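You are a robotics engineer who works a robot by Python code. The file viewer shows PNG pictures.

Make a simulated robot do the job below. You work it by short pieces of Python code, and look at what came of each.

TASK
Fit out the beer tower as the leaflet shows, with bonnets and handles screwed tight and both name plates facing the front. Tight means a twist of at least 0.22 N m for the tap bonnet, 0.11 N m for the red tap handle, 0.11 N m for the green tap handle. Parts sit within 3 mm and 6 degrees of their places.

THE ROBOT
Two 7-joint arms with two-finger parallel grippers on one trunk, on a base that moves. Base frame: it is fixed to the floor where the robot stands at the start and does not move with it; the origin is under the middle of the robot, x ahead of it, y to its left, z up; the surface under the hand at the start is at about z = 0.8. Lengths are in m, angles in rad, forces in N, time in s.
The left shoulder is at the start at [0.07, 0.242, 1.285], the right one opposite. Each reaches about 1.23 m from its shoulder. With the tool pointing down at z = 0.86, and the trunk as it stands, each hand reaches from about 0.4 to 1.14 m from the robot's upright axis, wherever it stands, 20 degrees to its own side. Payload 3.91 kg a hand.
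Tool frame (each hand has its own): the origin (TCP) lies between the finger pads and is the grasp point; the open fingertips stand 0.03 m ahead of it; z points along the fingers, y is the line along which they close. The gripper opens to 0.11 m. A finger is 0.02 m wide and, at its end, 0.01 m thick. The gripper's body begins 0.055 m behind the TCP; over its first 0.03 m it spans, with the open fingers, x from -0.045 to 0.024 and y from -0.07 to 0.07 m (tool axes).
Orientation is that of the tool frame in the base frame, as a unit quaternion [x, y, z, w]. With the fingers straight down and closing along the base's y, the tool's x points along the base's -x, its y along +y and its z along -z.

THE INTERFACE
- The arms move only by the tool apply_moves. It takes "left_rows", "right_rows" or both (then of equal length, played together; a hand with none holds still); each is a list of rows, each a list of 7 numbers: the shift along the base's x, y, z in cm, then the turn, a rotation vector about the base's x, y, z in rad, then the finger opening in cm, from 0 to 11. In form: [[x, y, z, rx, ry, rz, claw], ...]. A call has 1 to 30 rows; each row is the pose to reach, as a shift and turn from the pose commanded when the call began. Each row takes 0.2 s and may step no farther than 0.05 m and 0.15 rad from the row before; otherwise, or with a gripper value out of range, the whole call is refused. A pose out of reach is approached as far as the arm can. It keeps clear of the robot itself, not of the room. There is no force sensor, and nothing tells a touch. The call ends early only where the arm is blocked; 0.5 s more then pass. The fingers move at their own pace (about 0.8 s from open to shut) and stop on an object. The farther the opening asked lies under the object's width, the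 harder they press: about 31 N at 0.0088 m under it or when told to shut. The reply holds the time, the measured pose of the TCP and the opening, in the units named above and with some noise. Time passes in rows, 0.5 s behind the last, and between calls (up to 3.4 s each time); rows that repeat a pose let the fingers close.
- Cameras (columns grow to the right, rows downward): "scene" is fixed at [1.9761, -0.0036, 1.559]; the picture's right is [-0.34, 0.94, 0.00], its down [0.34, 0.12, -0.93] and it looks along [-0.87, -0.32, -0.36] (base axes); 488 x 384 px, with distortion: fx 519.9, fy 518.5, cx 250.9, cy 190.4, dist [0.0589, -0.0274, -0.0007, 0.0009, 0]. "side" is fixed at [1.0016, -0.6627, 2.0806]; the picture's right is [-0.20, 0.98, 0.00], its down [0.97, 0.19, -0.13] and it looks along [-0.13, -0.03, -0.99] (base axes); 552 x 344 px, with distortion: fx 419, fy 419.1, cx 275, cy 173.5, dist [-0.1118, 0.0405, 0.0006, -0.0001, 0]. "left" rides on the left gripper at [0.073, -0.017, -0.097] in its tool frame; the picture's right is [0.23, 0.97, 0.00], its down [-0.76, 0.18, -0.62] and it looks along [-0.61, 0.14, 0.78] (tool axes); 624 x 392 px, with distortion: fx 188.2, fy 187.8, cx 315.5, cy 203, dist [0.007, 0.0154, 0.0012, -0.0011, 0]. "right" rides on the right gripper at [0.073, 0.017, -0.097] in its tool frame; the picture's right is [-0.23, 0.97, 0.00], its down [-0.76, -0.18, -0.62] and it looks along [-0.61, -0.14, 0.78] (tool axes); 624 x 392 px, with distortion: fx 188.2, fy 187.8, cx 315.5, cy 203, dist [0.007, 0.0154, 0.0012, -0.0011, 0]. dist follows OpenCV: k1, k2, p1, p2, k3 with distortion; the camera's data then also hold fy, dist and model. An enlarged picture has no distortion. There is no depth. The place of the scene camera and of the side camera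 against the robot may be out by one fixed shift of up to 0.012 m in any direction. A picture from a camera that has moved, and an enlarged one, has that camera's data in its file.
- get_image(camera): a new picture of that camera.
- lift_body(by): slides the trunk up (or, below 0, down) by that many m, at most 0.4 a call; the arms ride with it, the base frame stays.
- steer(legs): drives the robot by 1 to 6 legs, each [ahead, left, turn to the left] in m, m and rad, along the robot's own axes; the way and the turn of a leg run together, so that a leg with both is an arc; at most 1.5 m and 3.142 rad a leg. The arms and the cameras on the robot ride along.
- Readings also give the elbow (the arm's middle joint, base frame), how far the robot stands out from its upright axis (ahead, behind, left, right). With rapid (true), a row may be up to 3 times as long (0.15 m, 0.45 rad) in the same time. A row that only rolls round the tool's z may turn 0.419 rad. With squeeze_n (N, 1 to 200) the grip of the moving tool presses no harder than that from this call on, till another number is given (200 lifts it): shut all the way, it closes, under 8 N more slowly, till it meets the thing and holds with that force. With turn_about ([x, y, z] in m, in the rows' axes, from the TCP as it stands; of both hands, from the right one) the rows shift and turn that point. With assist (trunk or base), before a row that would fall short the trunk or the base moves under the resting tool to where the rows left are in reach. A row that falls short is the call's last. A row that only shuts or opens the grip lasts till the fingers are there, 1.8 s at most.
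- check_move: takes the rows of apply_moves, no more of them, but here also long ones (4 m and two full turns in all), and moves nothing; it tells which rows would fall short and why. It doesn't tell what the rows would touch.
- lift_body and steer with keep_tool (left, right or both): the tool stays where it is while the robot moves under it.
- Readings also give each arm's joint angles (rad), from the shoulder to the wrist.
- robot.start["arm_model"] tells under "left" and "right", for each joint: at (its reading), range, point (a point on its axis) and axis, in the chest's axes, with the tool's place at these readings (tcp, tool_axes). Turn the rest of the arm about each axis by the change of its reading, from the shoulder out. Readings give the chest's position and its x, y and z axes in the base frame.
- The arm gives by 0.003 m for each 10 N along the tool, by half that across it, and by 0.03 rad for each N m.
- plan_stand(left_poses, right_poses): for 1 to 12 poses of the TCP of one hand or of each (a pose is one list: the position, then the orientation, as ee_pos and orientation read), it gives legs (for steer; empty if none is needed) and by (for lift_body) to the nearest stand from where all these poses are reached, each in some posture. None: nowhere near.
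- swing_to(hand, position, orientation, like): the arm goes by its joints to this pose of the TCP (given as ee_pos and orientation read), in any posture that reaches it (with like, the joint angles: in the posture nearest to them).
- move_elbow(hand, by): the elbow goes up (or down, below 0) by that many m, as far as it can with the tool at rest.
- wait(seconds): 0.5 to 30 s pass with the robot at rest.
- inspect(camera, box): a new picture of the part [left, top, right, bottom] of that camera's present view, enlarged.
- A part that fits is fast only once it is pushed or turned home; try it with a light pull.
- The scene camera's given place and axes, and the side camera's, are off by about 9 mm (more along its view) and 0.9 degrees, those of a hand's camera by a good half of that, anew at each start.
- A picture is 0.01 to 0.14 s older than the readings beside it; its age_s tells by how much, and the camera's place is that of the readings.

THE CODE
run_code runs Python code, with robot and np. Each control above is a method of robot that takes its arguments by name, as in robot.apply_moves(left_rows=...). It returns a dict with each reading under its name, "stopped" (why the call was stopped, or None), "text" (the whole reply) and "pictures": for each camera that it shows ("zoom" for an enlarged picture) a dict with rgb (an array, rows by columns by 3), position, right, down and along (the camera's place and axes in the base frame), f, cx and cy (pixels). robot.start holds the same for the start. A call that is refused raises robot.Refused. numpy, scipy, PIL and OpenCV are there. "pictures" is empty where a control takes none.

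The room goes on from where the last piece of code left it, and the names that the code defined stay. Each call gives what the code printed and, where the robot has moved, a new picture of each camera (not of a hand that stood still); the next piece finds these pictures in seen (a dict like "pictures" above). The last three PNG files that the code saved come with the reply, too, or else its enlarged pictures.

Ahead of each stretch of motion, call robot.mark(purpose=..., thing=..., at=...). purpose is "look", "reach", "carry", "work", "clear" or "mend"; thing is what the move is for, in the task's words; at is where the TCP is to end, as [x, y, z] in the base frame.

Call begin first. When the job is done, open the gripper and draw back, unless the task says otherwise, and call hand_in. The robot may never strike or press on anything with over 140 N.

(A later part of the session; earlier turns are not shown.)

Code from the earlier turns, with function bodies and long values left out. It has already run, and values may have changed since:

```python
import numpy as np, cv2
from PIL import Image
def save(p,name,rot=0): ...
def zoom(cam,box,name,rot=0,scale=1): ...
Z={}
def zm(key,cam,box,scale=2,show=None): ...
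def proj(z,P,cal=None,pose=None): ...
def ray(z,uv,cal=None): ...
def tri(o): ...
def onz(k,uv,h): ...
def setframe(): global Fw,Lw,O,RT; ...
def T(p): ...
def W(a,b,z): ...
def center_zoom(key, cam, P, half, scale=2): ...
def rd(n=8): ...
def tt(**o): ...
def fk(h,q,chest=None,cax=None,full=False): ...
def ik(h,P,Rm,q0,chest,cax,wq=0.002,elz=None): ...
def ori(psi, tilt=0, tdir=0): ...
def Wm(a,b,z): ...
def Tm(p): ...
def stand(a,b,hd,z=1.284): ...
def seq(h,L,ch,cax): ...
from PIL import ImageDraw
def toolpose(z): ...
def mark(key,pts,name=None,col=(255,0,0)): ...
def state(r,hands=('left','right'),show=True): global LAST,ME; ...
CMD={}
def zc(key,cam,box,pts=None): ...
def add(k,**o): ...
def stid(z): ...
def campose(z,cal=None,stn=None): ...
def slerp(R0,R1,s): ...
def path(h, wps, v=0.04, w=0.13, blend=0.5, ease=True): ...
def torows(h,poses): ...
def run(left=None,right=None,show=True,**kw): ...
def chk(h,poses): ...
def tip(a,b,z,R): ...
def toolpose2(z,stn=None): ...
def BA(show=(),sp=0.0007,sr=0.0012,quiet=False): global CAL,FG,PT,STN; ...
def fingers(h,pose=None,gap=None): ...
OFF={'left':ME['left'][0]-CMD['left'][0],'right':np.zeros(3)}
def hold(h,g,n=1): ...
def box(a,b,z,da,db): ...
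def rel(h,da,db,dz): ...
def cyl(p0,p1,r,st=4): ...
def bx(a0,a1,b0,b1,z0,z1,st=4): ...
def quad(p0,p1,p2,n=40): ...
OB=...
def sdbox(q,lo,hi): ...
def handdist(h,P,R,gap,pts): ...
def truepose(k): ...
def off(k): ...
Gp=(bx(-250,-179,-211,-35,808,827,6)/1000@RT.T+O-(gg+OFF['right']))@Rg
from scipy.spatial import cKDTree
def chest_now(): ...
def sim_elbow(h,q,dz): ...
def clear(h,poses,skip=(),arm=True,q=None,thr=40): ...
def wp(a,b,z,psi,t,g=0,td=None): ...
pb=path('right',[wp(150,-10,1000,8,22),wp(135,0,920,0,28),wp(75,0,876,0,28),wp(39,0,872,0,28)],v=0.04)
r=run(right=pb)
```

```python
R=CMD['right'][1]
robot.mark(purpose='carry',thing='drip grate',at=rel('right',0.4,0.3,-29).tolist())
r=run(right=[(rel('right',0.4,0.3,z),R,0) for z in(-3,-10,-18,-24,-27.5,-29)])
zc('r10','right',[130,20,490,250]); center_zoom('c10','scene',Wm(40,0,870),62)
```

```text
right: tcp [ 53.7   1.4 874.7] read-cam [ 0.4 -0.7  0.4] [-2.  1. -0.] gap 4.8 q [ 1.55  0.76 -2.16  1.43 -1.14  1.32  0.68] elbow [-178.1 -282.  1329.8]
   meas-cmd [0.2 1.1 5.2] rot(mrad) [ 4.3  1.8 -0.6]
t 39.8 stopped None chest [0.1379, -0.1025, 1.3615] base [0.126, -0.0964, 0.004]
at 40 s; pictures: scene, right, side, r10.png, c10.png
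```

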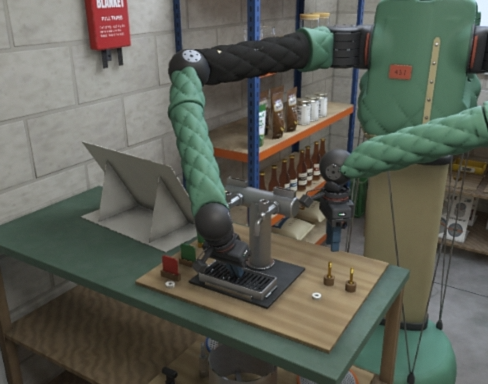

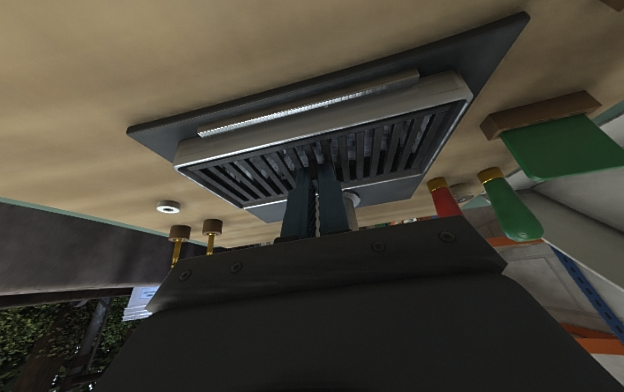

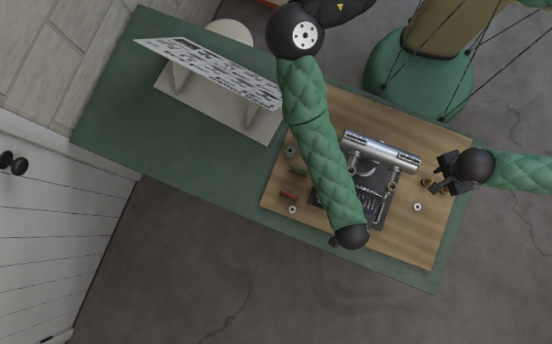

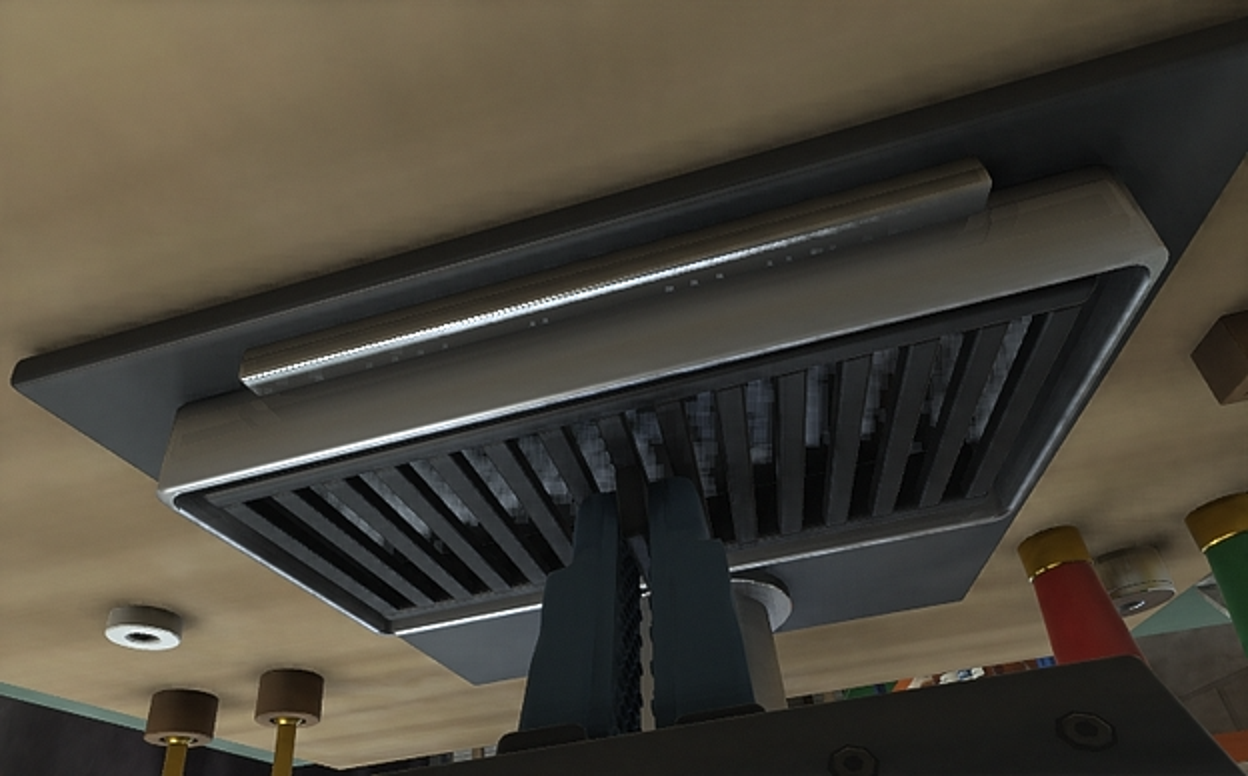

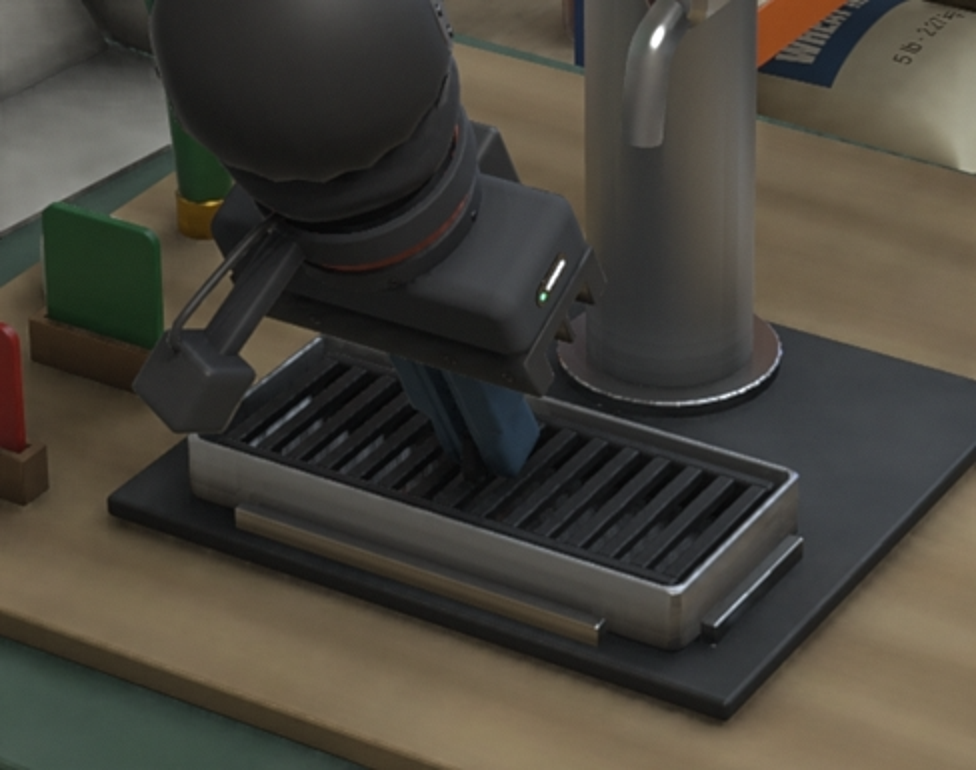

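```python
def vp(a,b,z,psi,g): R=ori(psi); return (tip(a,b,z,R),R,g)
R=CMD['right'][1]
p1=[(rel('right',0,0,2),R,0.018)]*2
pr=path('right',[(rel('right',22,0,35),R,0.02),wp(125,-30,915,15,18,0.024,td=0),wp(120,-140,925,70,4,0.028,td=0),vp(95,-179.3,897,90,0.028)],v=0.04)
clear('right',pr+[vp(95,-179.3,848,90,0.02)]); chk('right',p1+pr)
robot.mark(purpose='clear',thing='drip grate',at=pr[2][0].tolist())
r=run(right=p1+pr[:3],show=False)
robot.mark(purpose='reach',thing='red name plate',at=vp(95,-179.3,848,90,0)[0].tolist())
r=run(right=pr[3:])
zc('r11','right',[130,0,490,230]); center_zoom('c11','scene',Wm(60,-90,860),62); center_zoom('s7','side',Wm(40,0,840),55)
z=Z['r11']; print({n:np.round(proj(z,P)).astype(int).tolist() for n,P in PT.items() if 0<proj(z,P)[0]<1248 and 0<proj(z,P)[1]<776})
```

```text
right 17 {'pred': (7.0, 'finger', 16), 'tapR': (30.7, 'forearm', 0), 'tapL': (32.7, 'body', 0)}
   q min [ 1.54  0.75 -2.15  1.35 -1.55  1.   -0.93] max [ 1.64  1.09 -2.1   1.57 -1.13  1.36  0.66] end elbow [-265. -401. 1336.]
18 rows: every row is in reach
right: tcp [  93.  -180.   928.2] read-cam [ 1.3 -0.2  1.3] [-2. -1. -2.] gap 27.3 q [ 1.62  1.1  -2.09  1.59 -1.56  1.08 -0.91] elbow [-291.8 -416.3 1358. ]
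   meas-cmd [-2.  -0.7  1.2] rot(mrad) [ 0.7  5.1 -3.4]
t 44.3 stopped None chest [0.1378, -0.1045, 1.3633] base [0.126, -0.0964, 0.004]
{'wasR': [739, 354], 'bon1': [59, 647], 'bon2': [346, 666], 'pFR': [594, 250], 'bFR': [835, 598], 'rB_R': [131, 129], 'rR_B': [266, 255], 'rR_F': [476, 186]}
at 44 s; pictures: scene, right, side, r11.png, c11.png, s7.png
```

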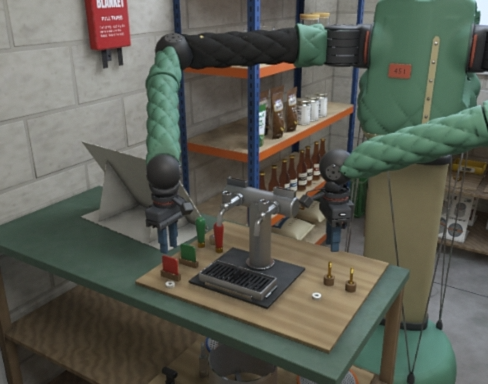

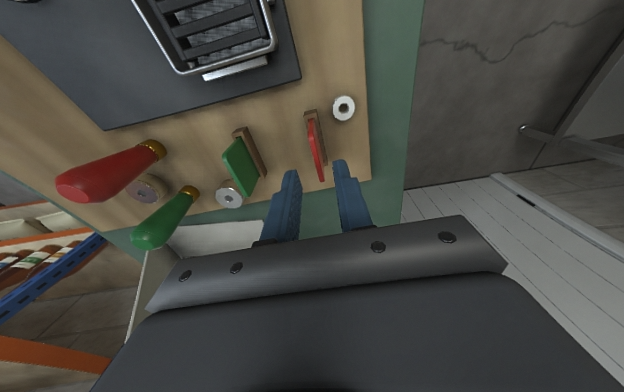

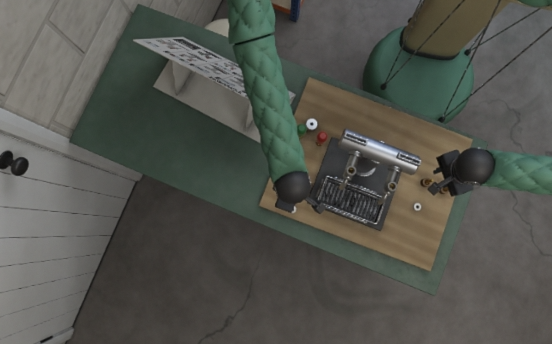

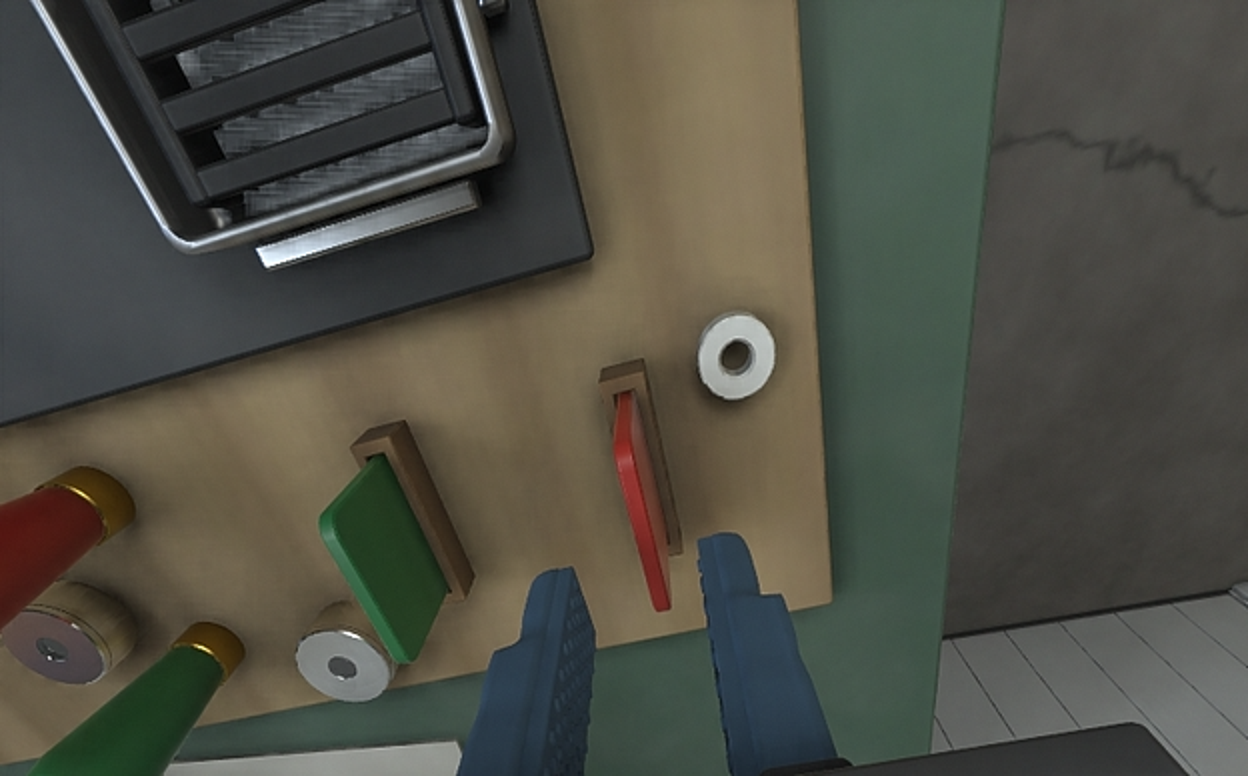

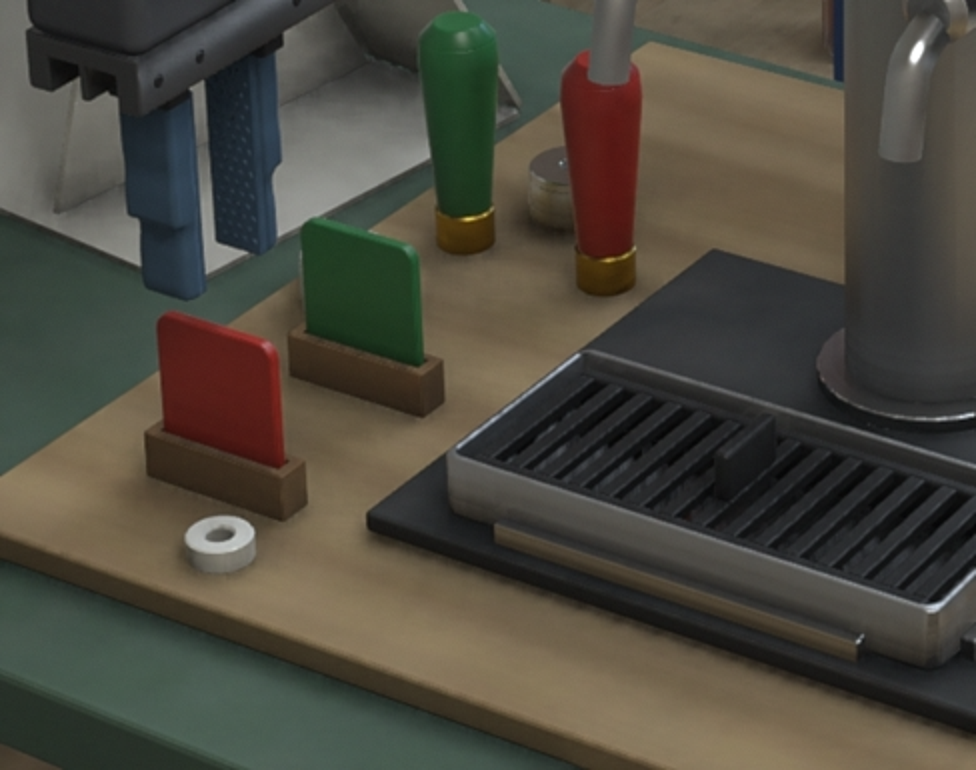

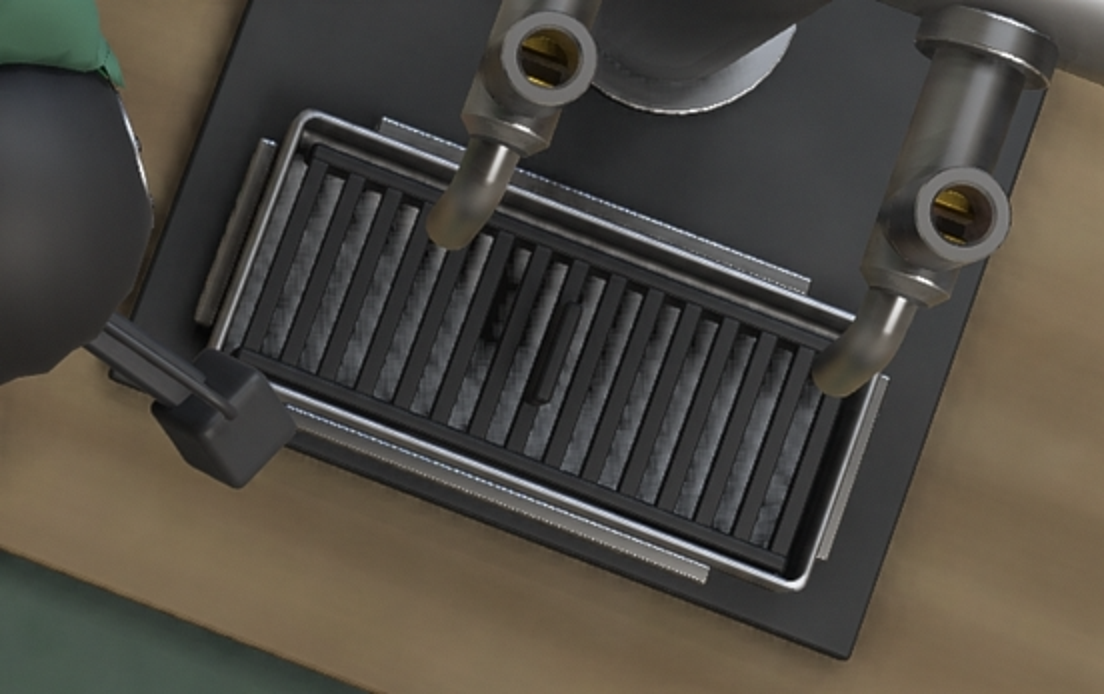

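```python
add('r11',wasR=(736,357),bon1=(52,650),bon2=(342,667),pFR=(592,257),bFR=(832,602),rR_B=(263,259),rR_F=(477,196))
BA(show=('tapR','tapL','wasR','bon1','bon2'),sp=0.0012,quiet=True); OFF['right']=off('r11')
print('tab',Tm(onz('s7',(573,305),.8555)),Tm(onz('s7',(540,400),.8555)))
tt(s7=(573,307),c11=(770,417)); tt(s7=(540,399),c11=(720,453))
mark('s7',[box(39.6,0,841.5,42.5,95),box(39.6,0,838,35.5,87.7)])
mark('r11',[box(39.6,0,841.5,42.5,95),box(39.6,0,838,35.5,87.7),box(94.7,-179.2,872,2.5,25),box(14,-179.2,872,2.5,25)])
mark('c11',[box(39.6,0,841.5,42.5,95),box(39.6,0,838,35.5,87.7),box(94.7,-179.2,872,2.5,25),box(14,-179.2,872,2.5,25)]+fingers('right',truepose('r11')))
```

```text
cost 98.6 fing [ 9.5206 55.384  29.8494]
side [ 0.7 -2.3 -4.7  1.8  1.1  9.7]
scene [-7.1 -1.1 14.7 -9.1  0.3  1.7]
left [ 0.1  1.3 -7.  -4.3  3.1 -0.4]
right [-1.2  1.1 -6.  -2.7 -0.3  5.6]
tapR [  -0.2  -55.  1052.4] {}
tapL [   0.2   55.2 1052.6] {}
wasR [ 128.4 -153.7  818.5] {}
bon1 [-137.2 -190.6  831.7] {'r9': [-1.0, 9.0]}
bon2 [ -35.8 -223.8  831. ] {}
pBL [-124.4  119.8  817.2] {'l5': [-1.0, -5.0]}
tool s5 [-0.  4.]
tool s5 [ 3. -4.]
right true tcp [  93.9 -179.3  927.9] true-cmd [-1.1 -0.   0.9] rot [ 1.   4.6 -2.1]
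tab [ 28.    0.4 855.5] [ 58.2   0.7 855.5]
[ 28.8   0.5 858.4] {'s7': [1.0, -0.0], 'c11': [-1.0, 0.0]}
[ 58.5  -0.1 859.9] {'s7': [-0.0, 0.0], 'c11': [0.0, -0.0]}
at 44 s; pictures: s7.png, r11.png, c11.png
```

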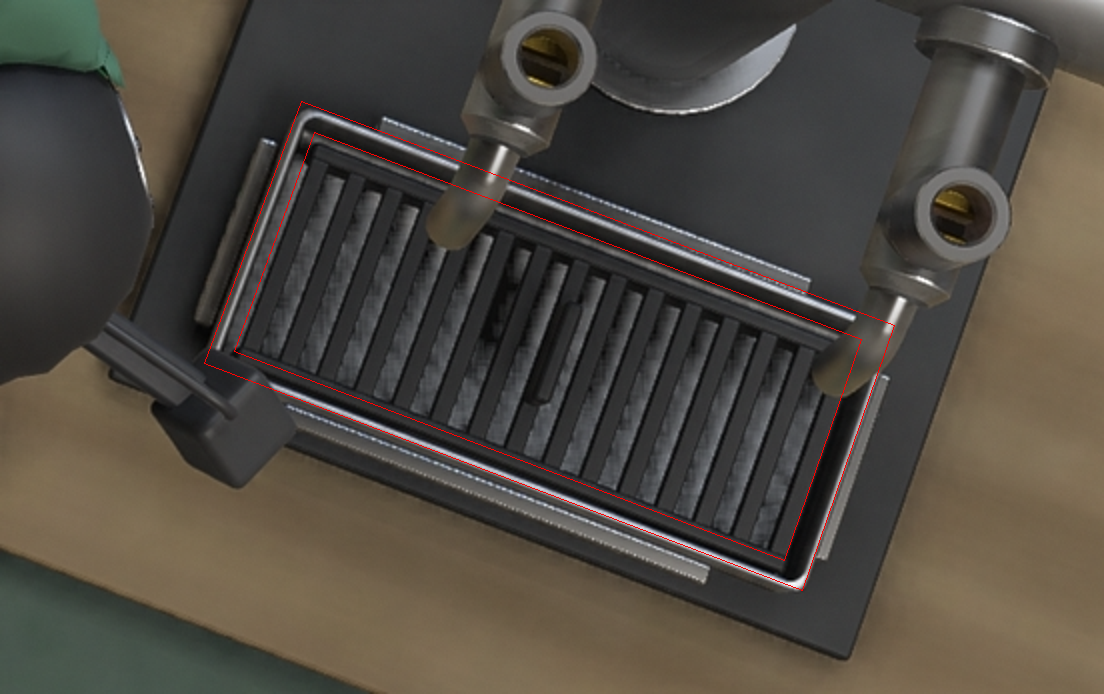

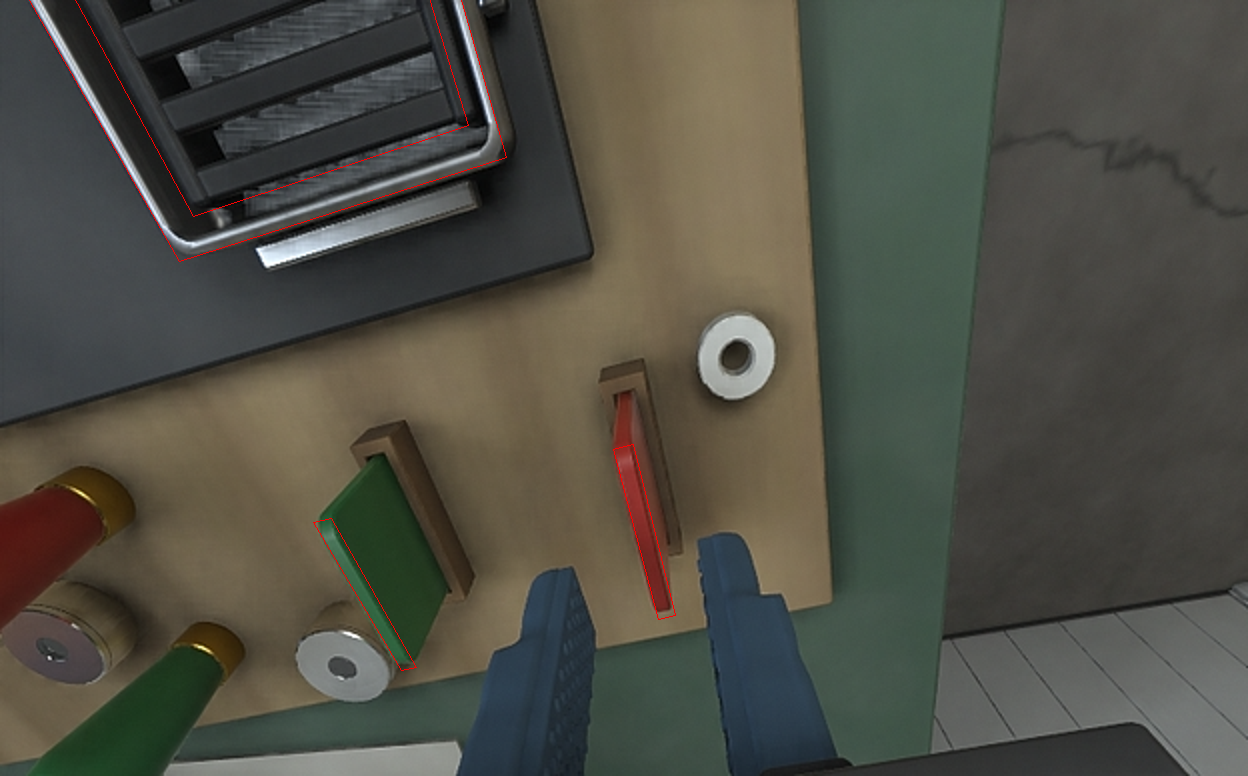

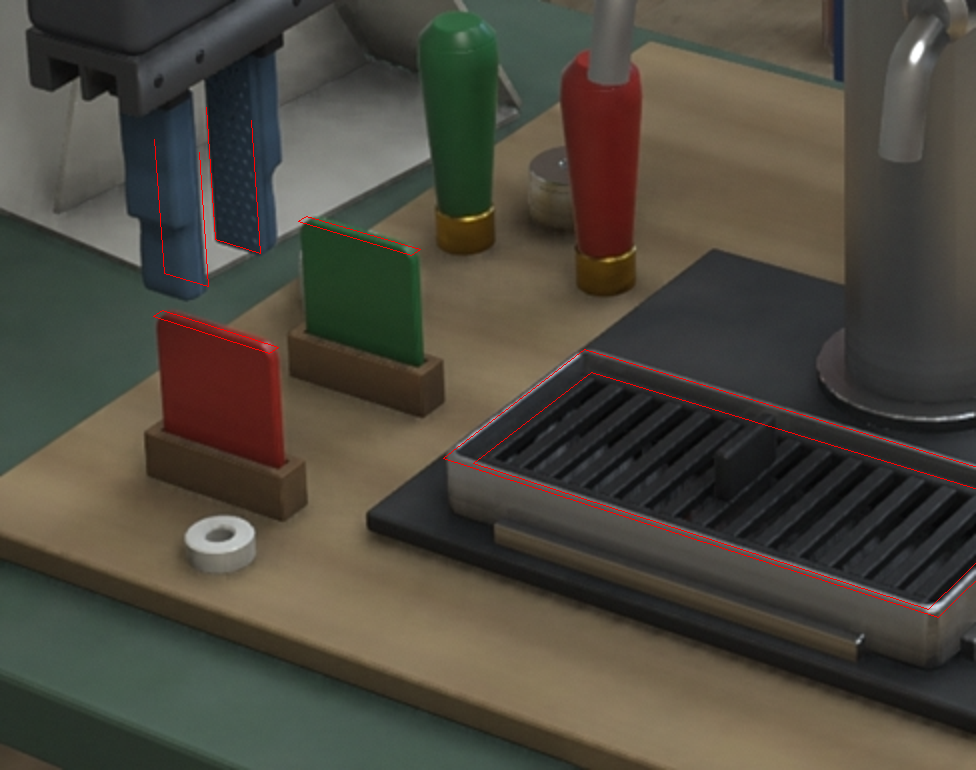

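```python
def rect(key,z,a0,a1,b0,b1,name,res=10,grid=5,extra=()):
    # top-down rectified crop on the plane z (mm); rows = a, columns = b
    A,B=np.meshgrid(np.arange(a0,a1,1/res),np.arange(b0,b1,1/res),indexing='ij')
    P=O+np.stack([A,B,np.full_like(A,z)],-1)/1000@RT.T; zz=Z[key]; uv=(proj(zz,P)+.5)/zz['scale']-.5
    im=cv2.remap(zz['rgb'],uv[...,0].astype('f4'),uv[...,1].astype('f4'),cv2.INTER_CUBIC)
    im=Image.fromarray((255*(im/255.)**0.6).astype('u1')); d=ImageDraw.Draw(im)
    for a in np.arange(np.ceil(a0/grid)*grid,a1,grid): y=(a-a0)*res; d.line([0,y,12,y],fill=(255,255,0)); d.text((14,y-5),f'{a:.0f}',fill=(255,255,0))
    for b in np.arange(np.ceil(b0/grid)*grid,b1,grid): x=(b-b0)*res; d.line([x,0,x,12],fill=(255,255,0)); d.text((x-8,14),f'{b:.0f}',fill=(255,255,0))
    for a,b,r in extra: x,y=(b-b0)*res,(a-a0)*res; d.ellipse([x-r*res,y-r*res,x+r*res,y+r*res],outline=(255,0,0))
    if name: im.save(name)
    return im
center_zoom('s8','side',Wm(40,10,840),30)
rect('s8',839,-15,95,-30,70,'a.png',res=8)
rect('r11',839,-15,95,-115,-45,'b.png',res=8)
```

```text
at 44 s; pictures: s8.png, a.png, b.png
```

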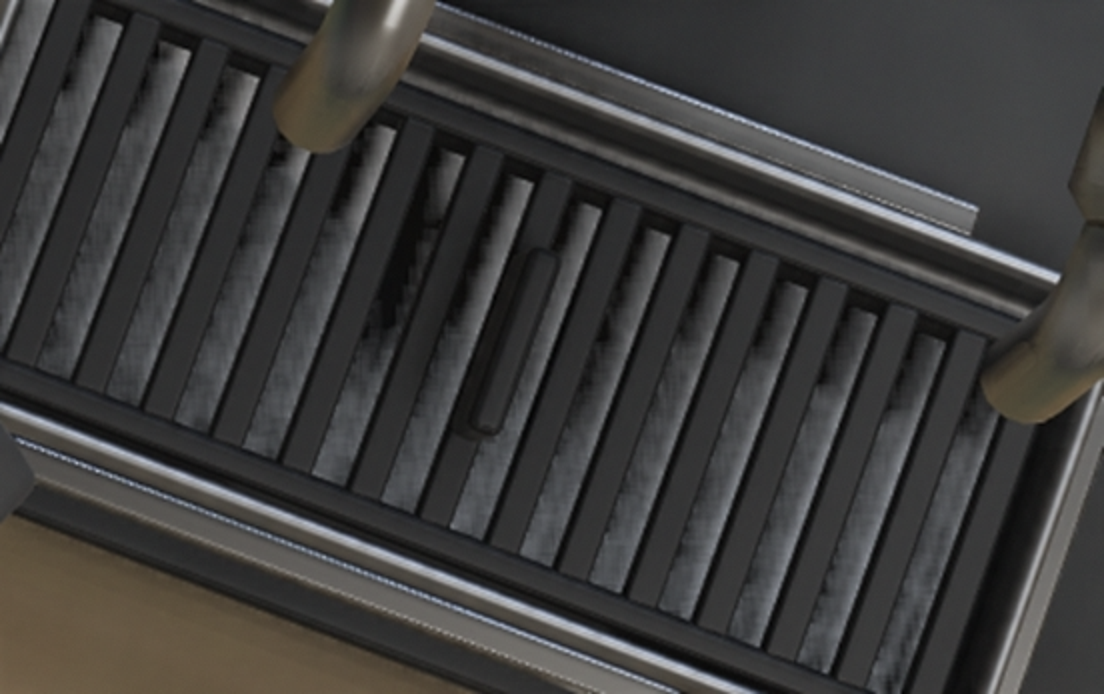

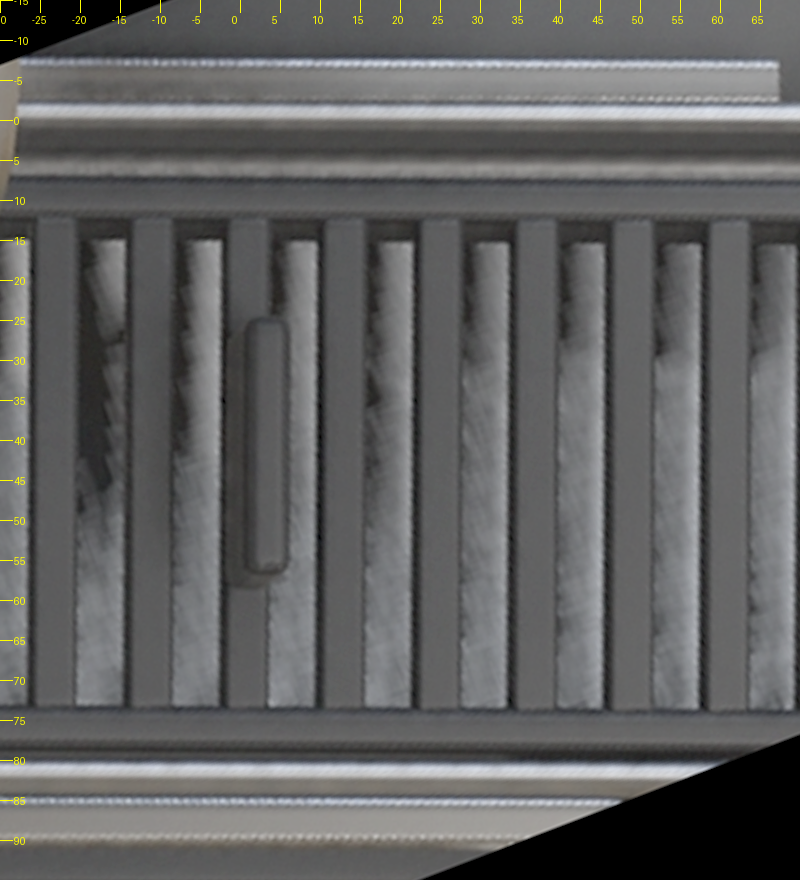

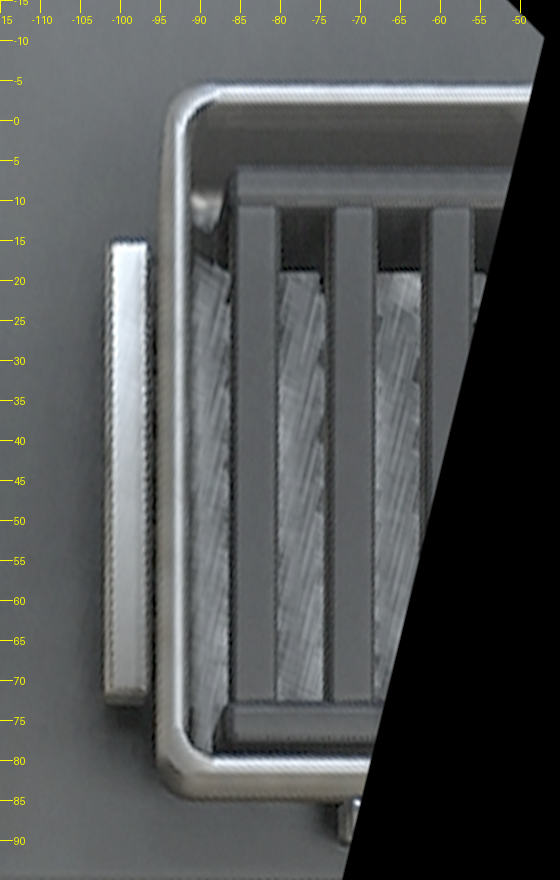

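```python
for g in(0.028,0.05):
    a0=59+10+g*500
    pr=path('right',[vp(120,-100,915,90,g),vp(a0+22,1,885,90,g),vp(a0+5,1,846,90,g)],v=0.035)
    clear('right',pr+[vp(a0-3.3,1,846,90,g)]); chk('right',pr)
```

```text
right 10 {'pred': (28.1, 'finger', 0), 'tapR': (3.0, 'forearm', 9), 'tapL': (23.0, 'body', 9)}
   q min [ 1.53  0.85 -2.09  1.56 -1.63  1.02 -0.91] max [ 1.61  1.08 -2.07  1.62 -1.54  1.1  -0.62] end elbow [-196. -324. 1328.]
9 rows: every row is in reach
right 10 {'pred': (28.4, 'finger', 0), 'tapR': (8.8, 'forearm', 9), 'tapL': (23.0, 'body', 9)}
   q min [ 1.53  0.84 -2.09  1.56 -1.61  1.02 -0.91] max [ 1.61  1.08 -2.07  1.59 -1.54  1.1  -0.64] end elbow [-192. -319. 1327.]
9 rows: every row is in reach
at 44 s; pictures: scene, side
```

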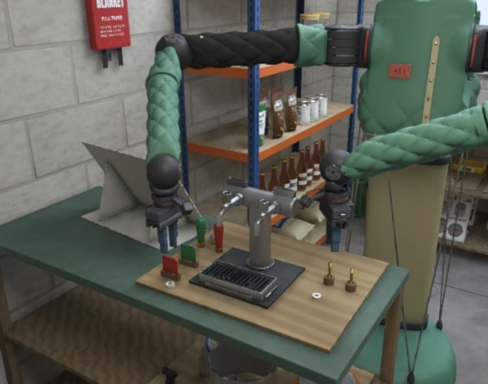

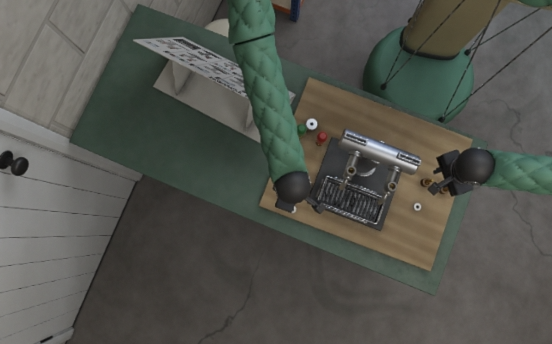

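```python
g=0.028
pr=path('right',[wp(122,-100,915,90,8,g,td=0),wp(105,1,880,90,14,g,td=0),wp(86,1,841,90,14,g,td=0)],v=0.035)
clear('right',pr)
robot.mark(purpose='mend',thing='drip grate',at=wp(80,1,841,90,14,g,td=0)[0].tolist())
r=run(right=pr)
zc('r12','right',[200,70,420,210]); center_zoom('c12','scene',Wm(50,0,860),40)
```

```text
right 9 {'pred': (28.2, 'finger', 0), 'tapR': (26.9, 'body', 5), 'tapL': (28.6, 'body', 8)}
   q min [ 1.5   0.79 -2.09  1.43 -1.54  1.09 -0.92] max [ 1.61  1.08 -2.05  1.56 -1.34  1.24 -0.82] end elbow [-175. -291. 1313.]
right: tcp [ 91.8   4.1 872.1] read-cam [-1.8  1.3 -0.3] [-0.  0.  0.] gap 27.3 q [ 1.52  0.79 -2.08  1.45 -1.36  1.19 -0.81] elbow [-182.8 -290.7 1327.1]
   meas-cmd [-1.5  3.1  2. ] rot(mrad) [ 2.   2.5 -1. ]
t 46.3 stopped None chest [0.1379, -0.1026, 1.3675] base [0.126, -0.0964, 0.004]
at 46 s; pictures: scene, right, side, r12.png, c12.png
```

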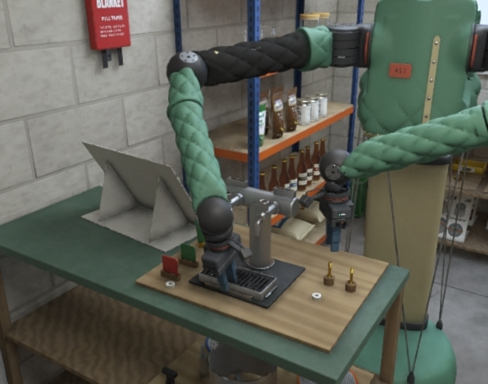

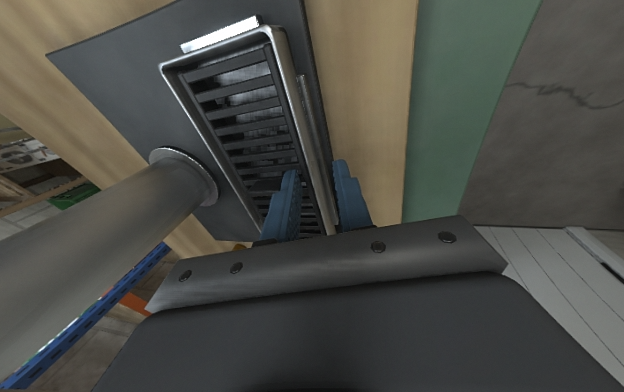

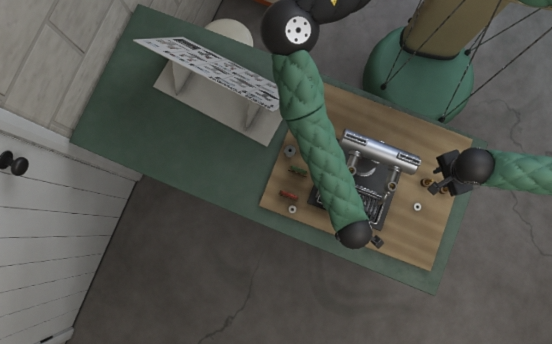

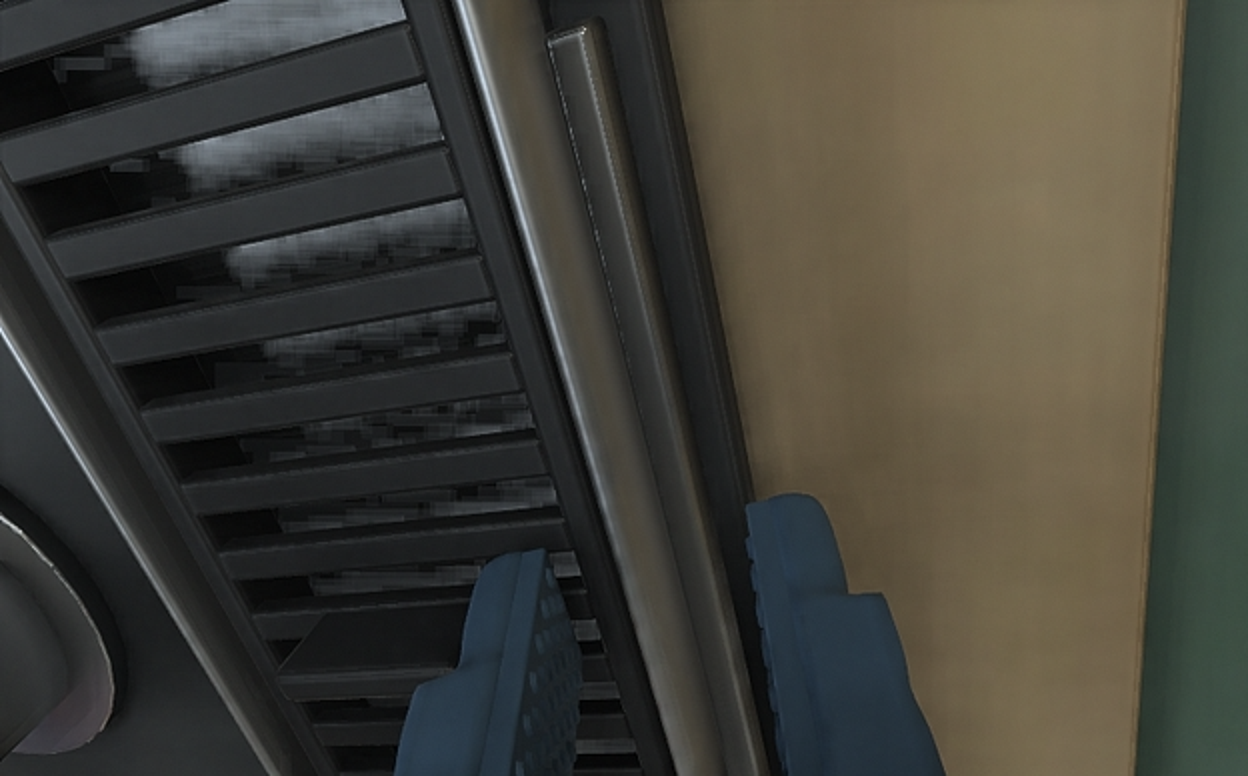

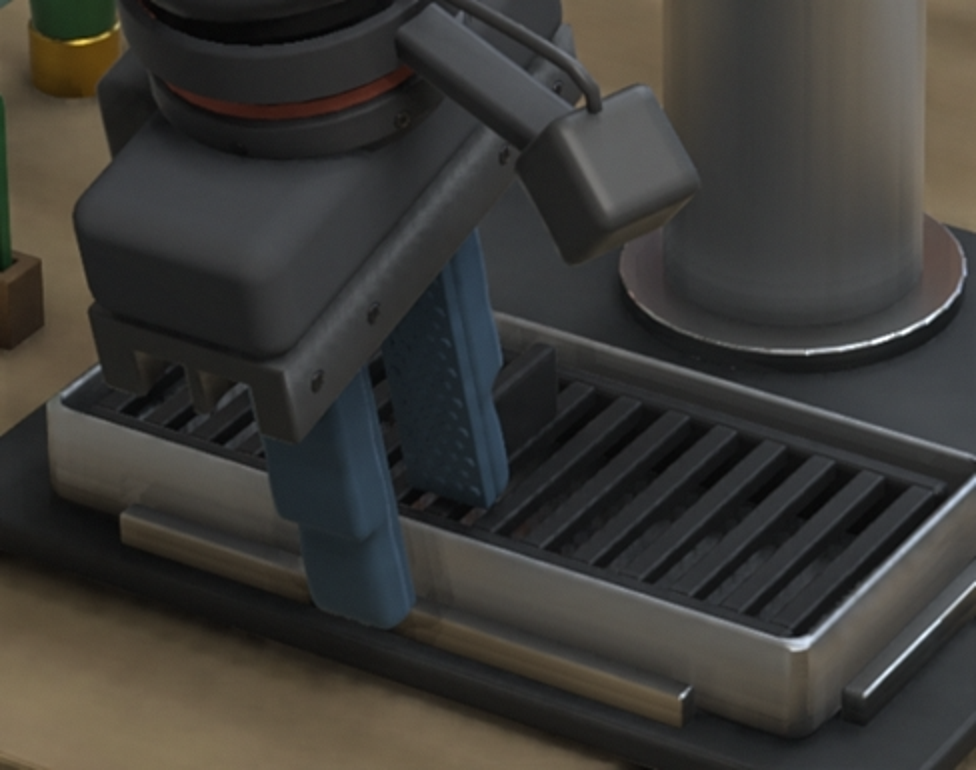

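```python
R=CMD['right'][1]
robot.mark(purpose='mend',thing='drip grate',at=rel('right',-7,0,0).tolist())
r=run(right=[(rel('right',a,0,0),R,g) for a in(-2.5,-5,-6.5,-7)])
zc('r13','right',[120,0,400,180]); center_zoom('s9','side',Wm(40,50,840),30)
rect('s9',839,-15,95,10,110,'a.png',res=8)
rect('r13',839,-15,95,10,110,'b.png',res=8)
```

```text
right: tcp [ 85.2   1.7 871.5] read-cam [0.2 1.4 0.3] [0. 1. 1.] gap 27.3 q [ 1.52  0.8  -2.08  1.48 -1.36  1.18 -0.8 ] elbow [-184.3 -297.  1324.8]
   meas-cmd [-1.1  0.7  1.4] rot(mrad) [0.9 1.6 0.5]
t 47.5 stopped None chest [0.1379, -0.1024, 1.3675] base [0.126, -0.0964, 0.004]
at 48 s; pictures: scene, right, side, s9.png, a.png, b.png
```

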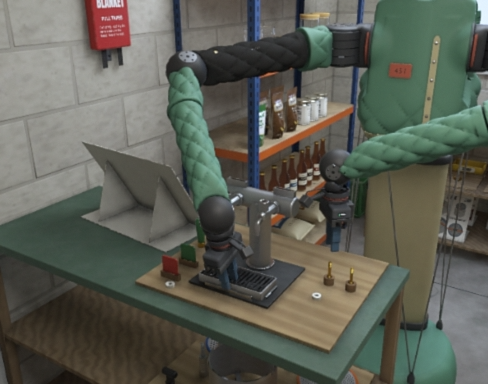

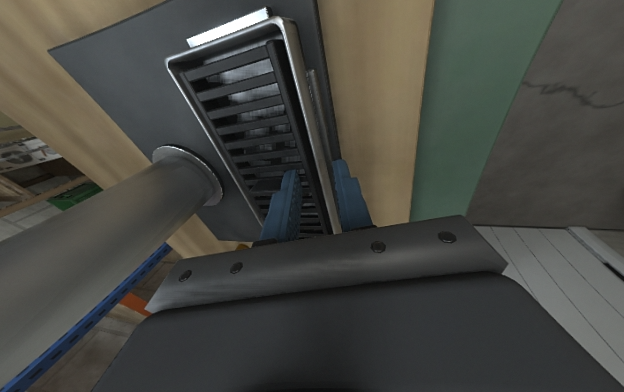

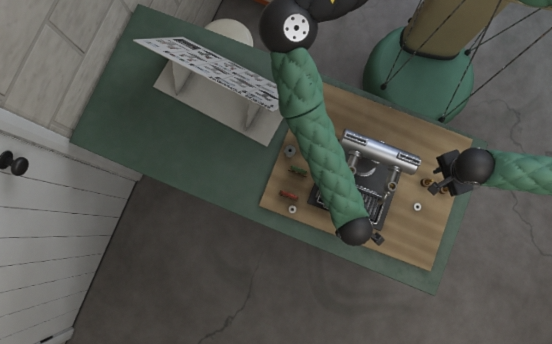

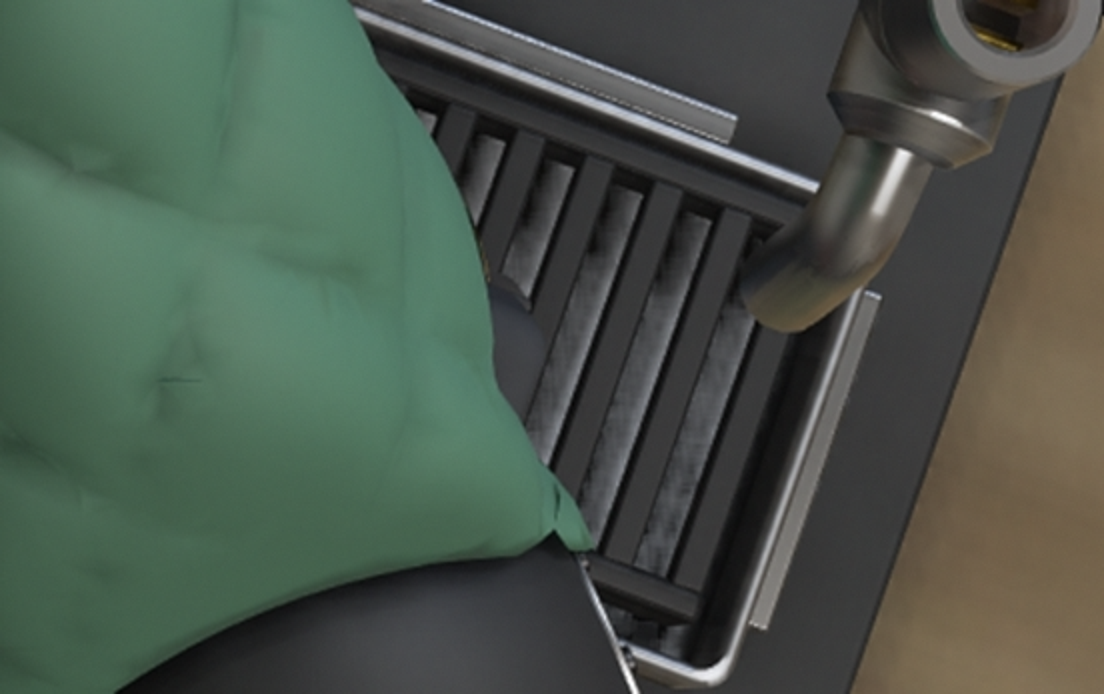

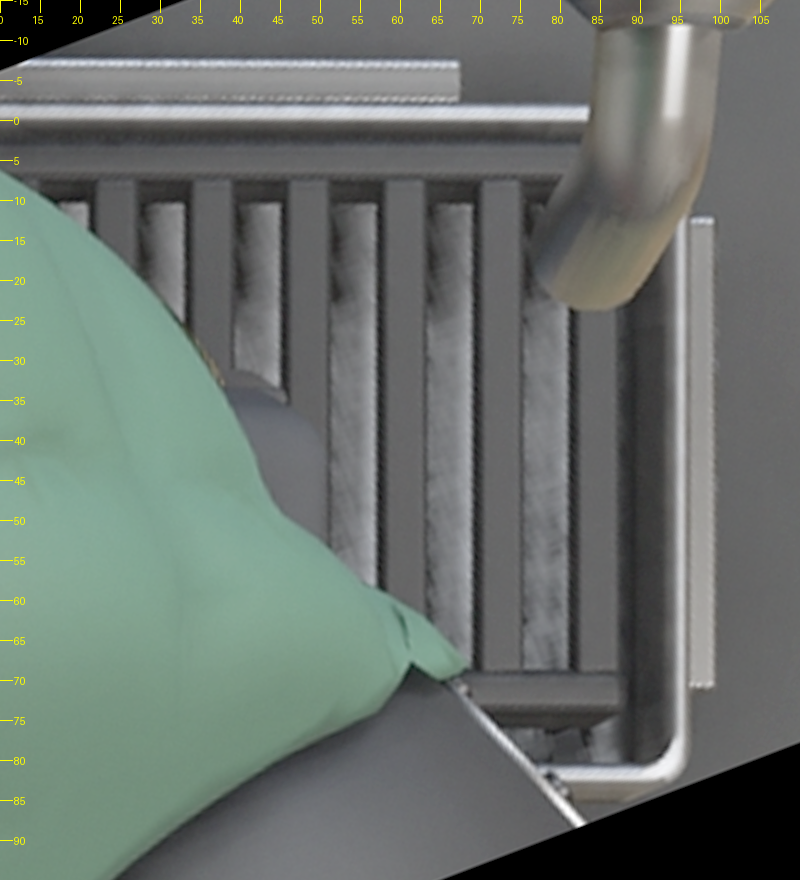

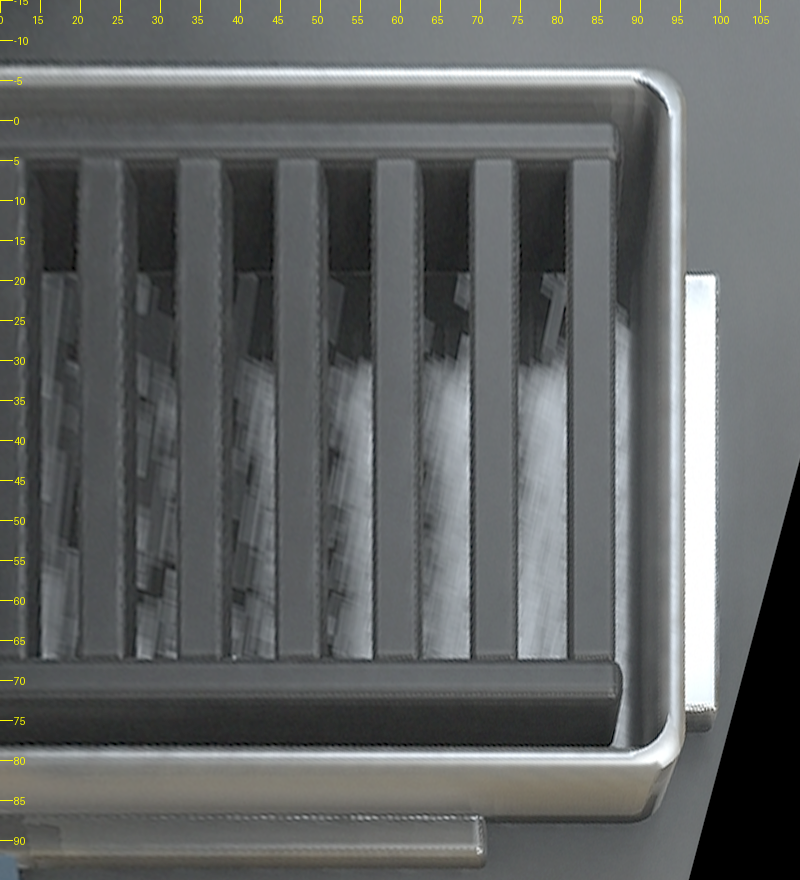

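```python
o=OFF['right']
def vpo(h,a,b,z,psi,g): P,R,g=vp(a,b,z,psi,g); return (P-OFF[h],R,g)
pr=path('right',[(rel('right',14,0,14),R,g),wp(112,-20,895,90,12,g,td=0),wp(105,-130,905,90,3,g,td=0),vpo('right',94.7,-179,895,90,g),vpo('right',94.7,-179,875,90,0.024),vpo('right',94.7,-179,848,90,0.018)],v=0.035,blend=0.4)
clear('right',pr)
robot.mark(purpose='reach',thing='red name plate',at=pr[-1][0].tolist())
r=run(right=pr)
zc('r14','right',[200,70,420,210]); center_zoom('s9','side',Wm(40,0,840),45)
rect('s9',839.5,-15,95,-105,105,'a.png',res=6)
center_zoom('c13','scene',Wm(95,-179,860),35)
```

```text
right 10 {'pred': (5.2, 'finger', 9), 'tapR': (18.2, 'body', 4), 'tapL': (27.8, 'body', 0)}
   q min [ 1.51  0.79 -2.12  1.43 -1.55  1.   -0.93] max [ 1.61  1.07 -2.07  1.55 -1.34  1.22 -0.82] end elbow [-263. -400. 1337.]
right: tcp [  95.9 -180.4  878.9] read-cam [ 1.8  1.7 -0.2] [-2.  1. -0.] gap 18.3 q [ 1.56  1.06 -2.12  1.53 -1.56  1.   -0.92] elbow [-274.2 -403.2 1346.1]
   meas-cmd [ 0.1 -1.4  1.8] rot(mrad) [ 2.1  2.2 -0.3]
t 50.0 stopped None chest [0.1385, -0.1028, 1.3674] base [0.126, -0.0964, 0.004]
at 50 s; pictures: scene, right, side, s9.png, a.png, c13.png
```

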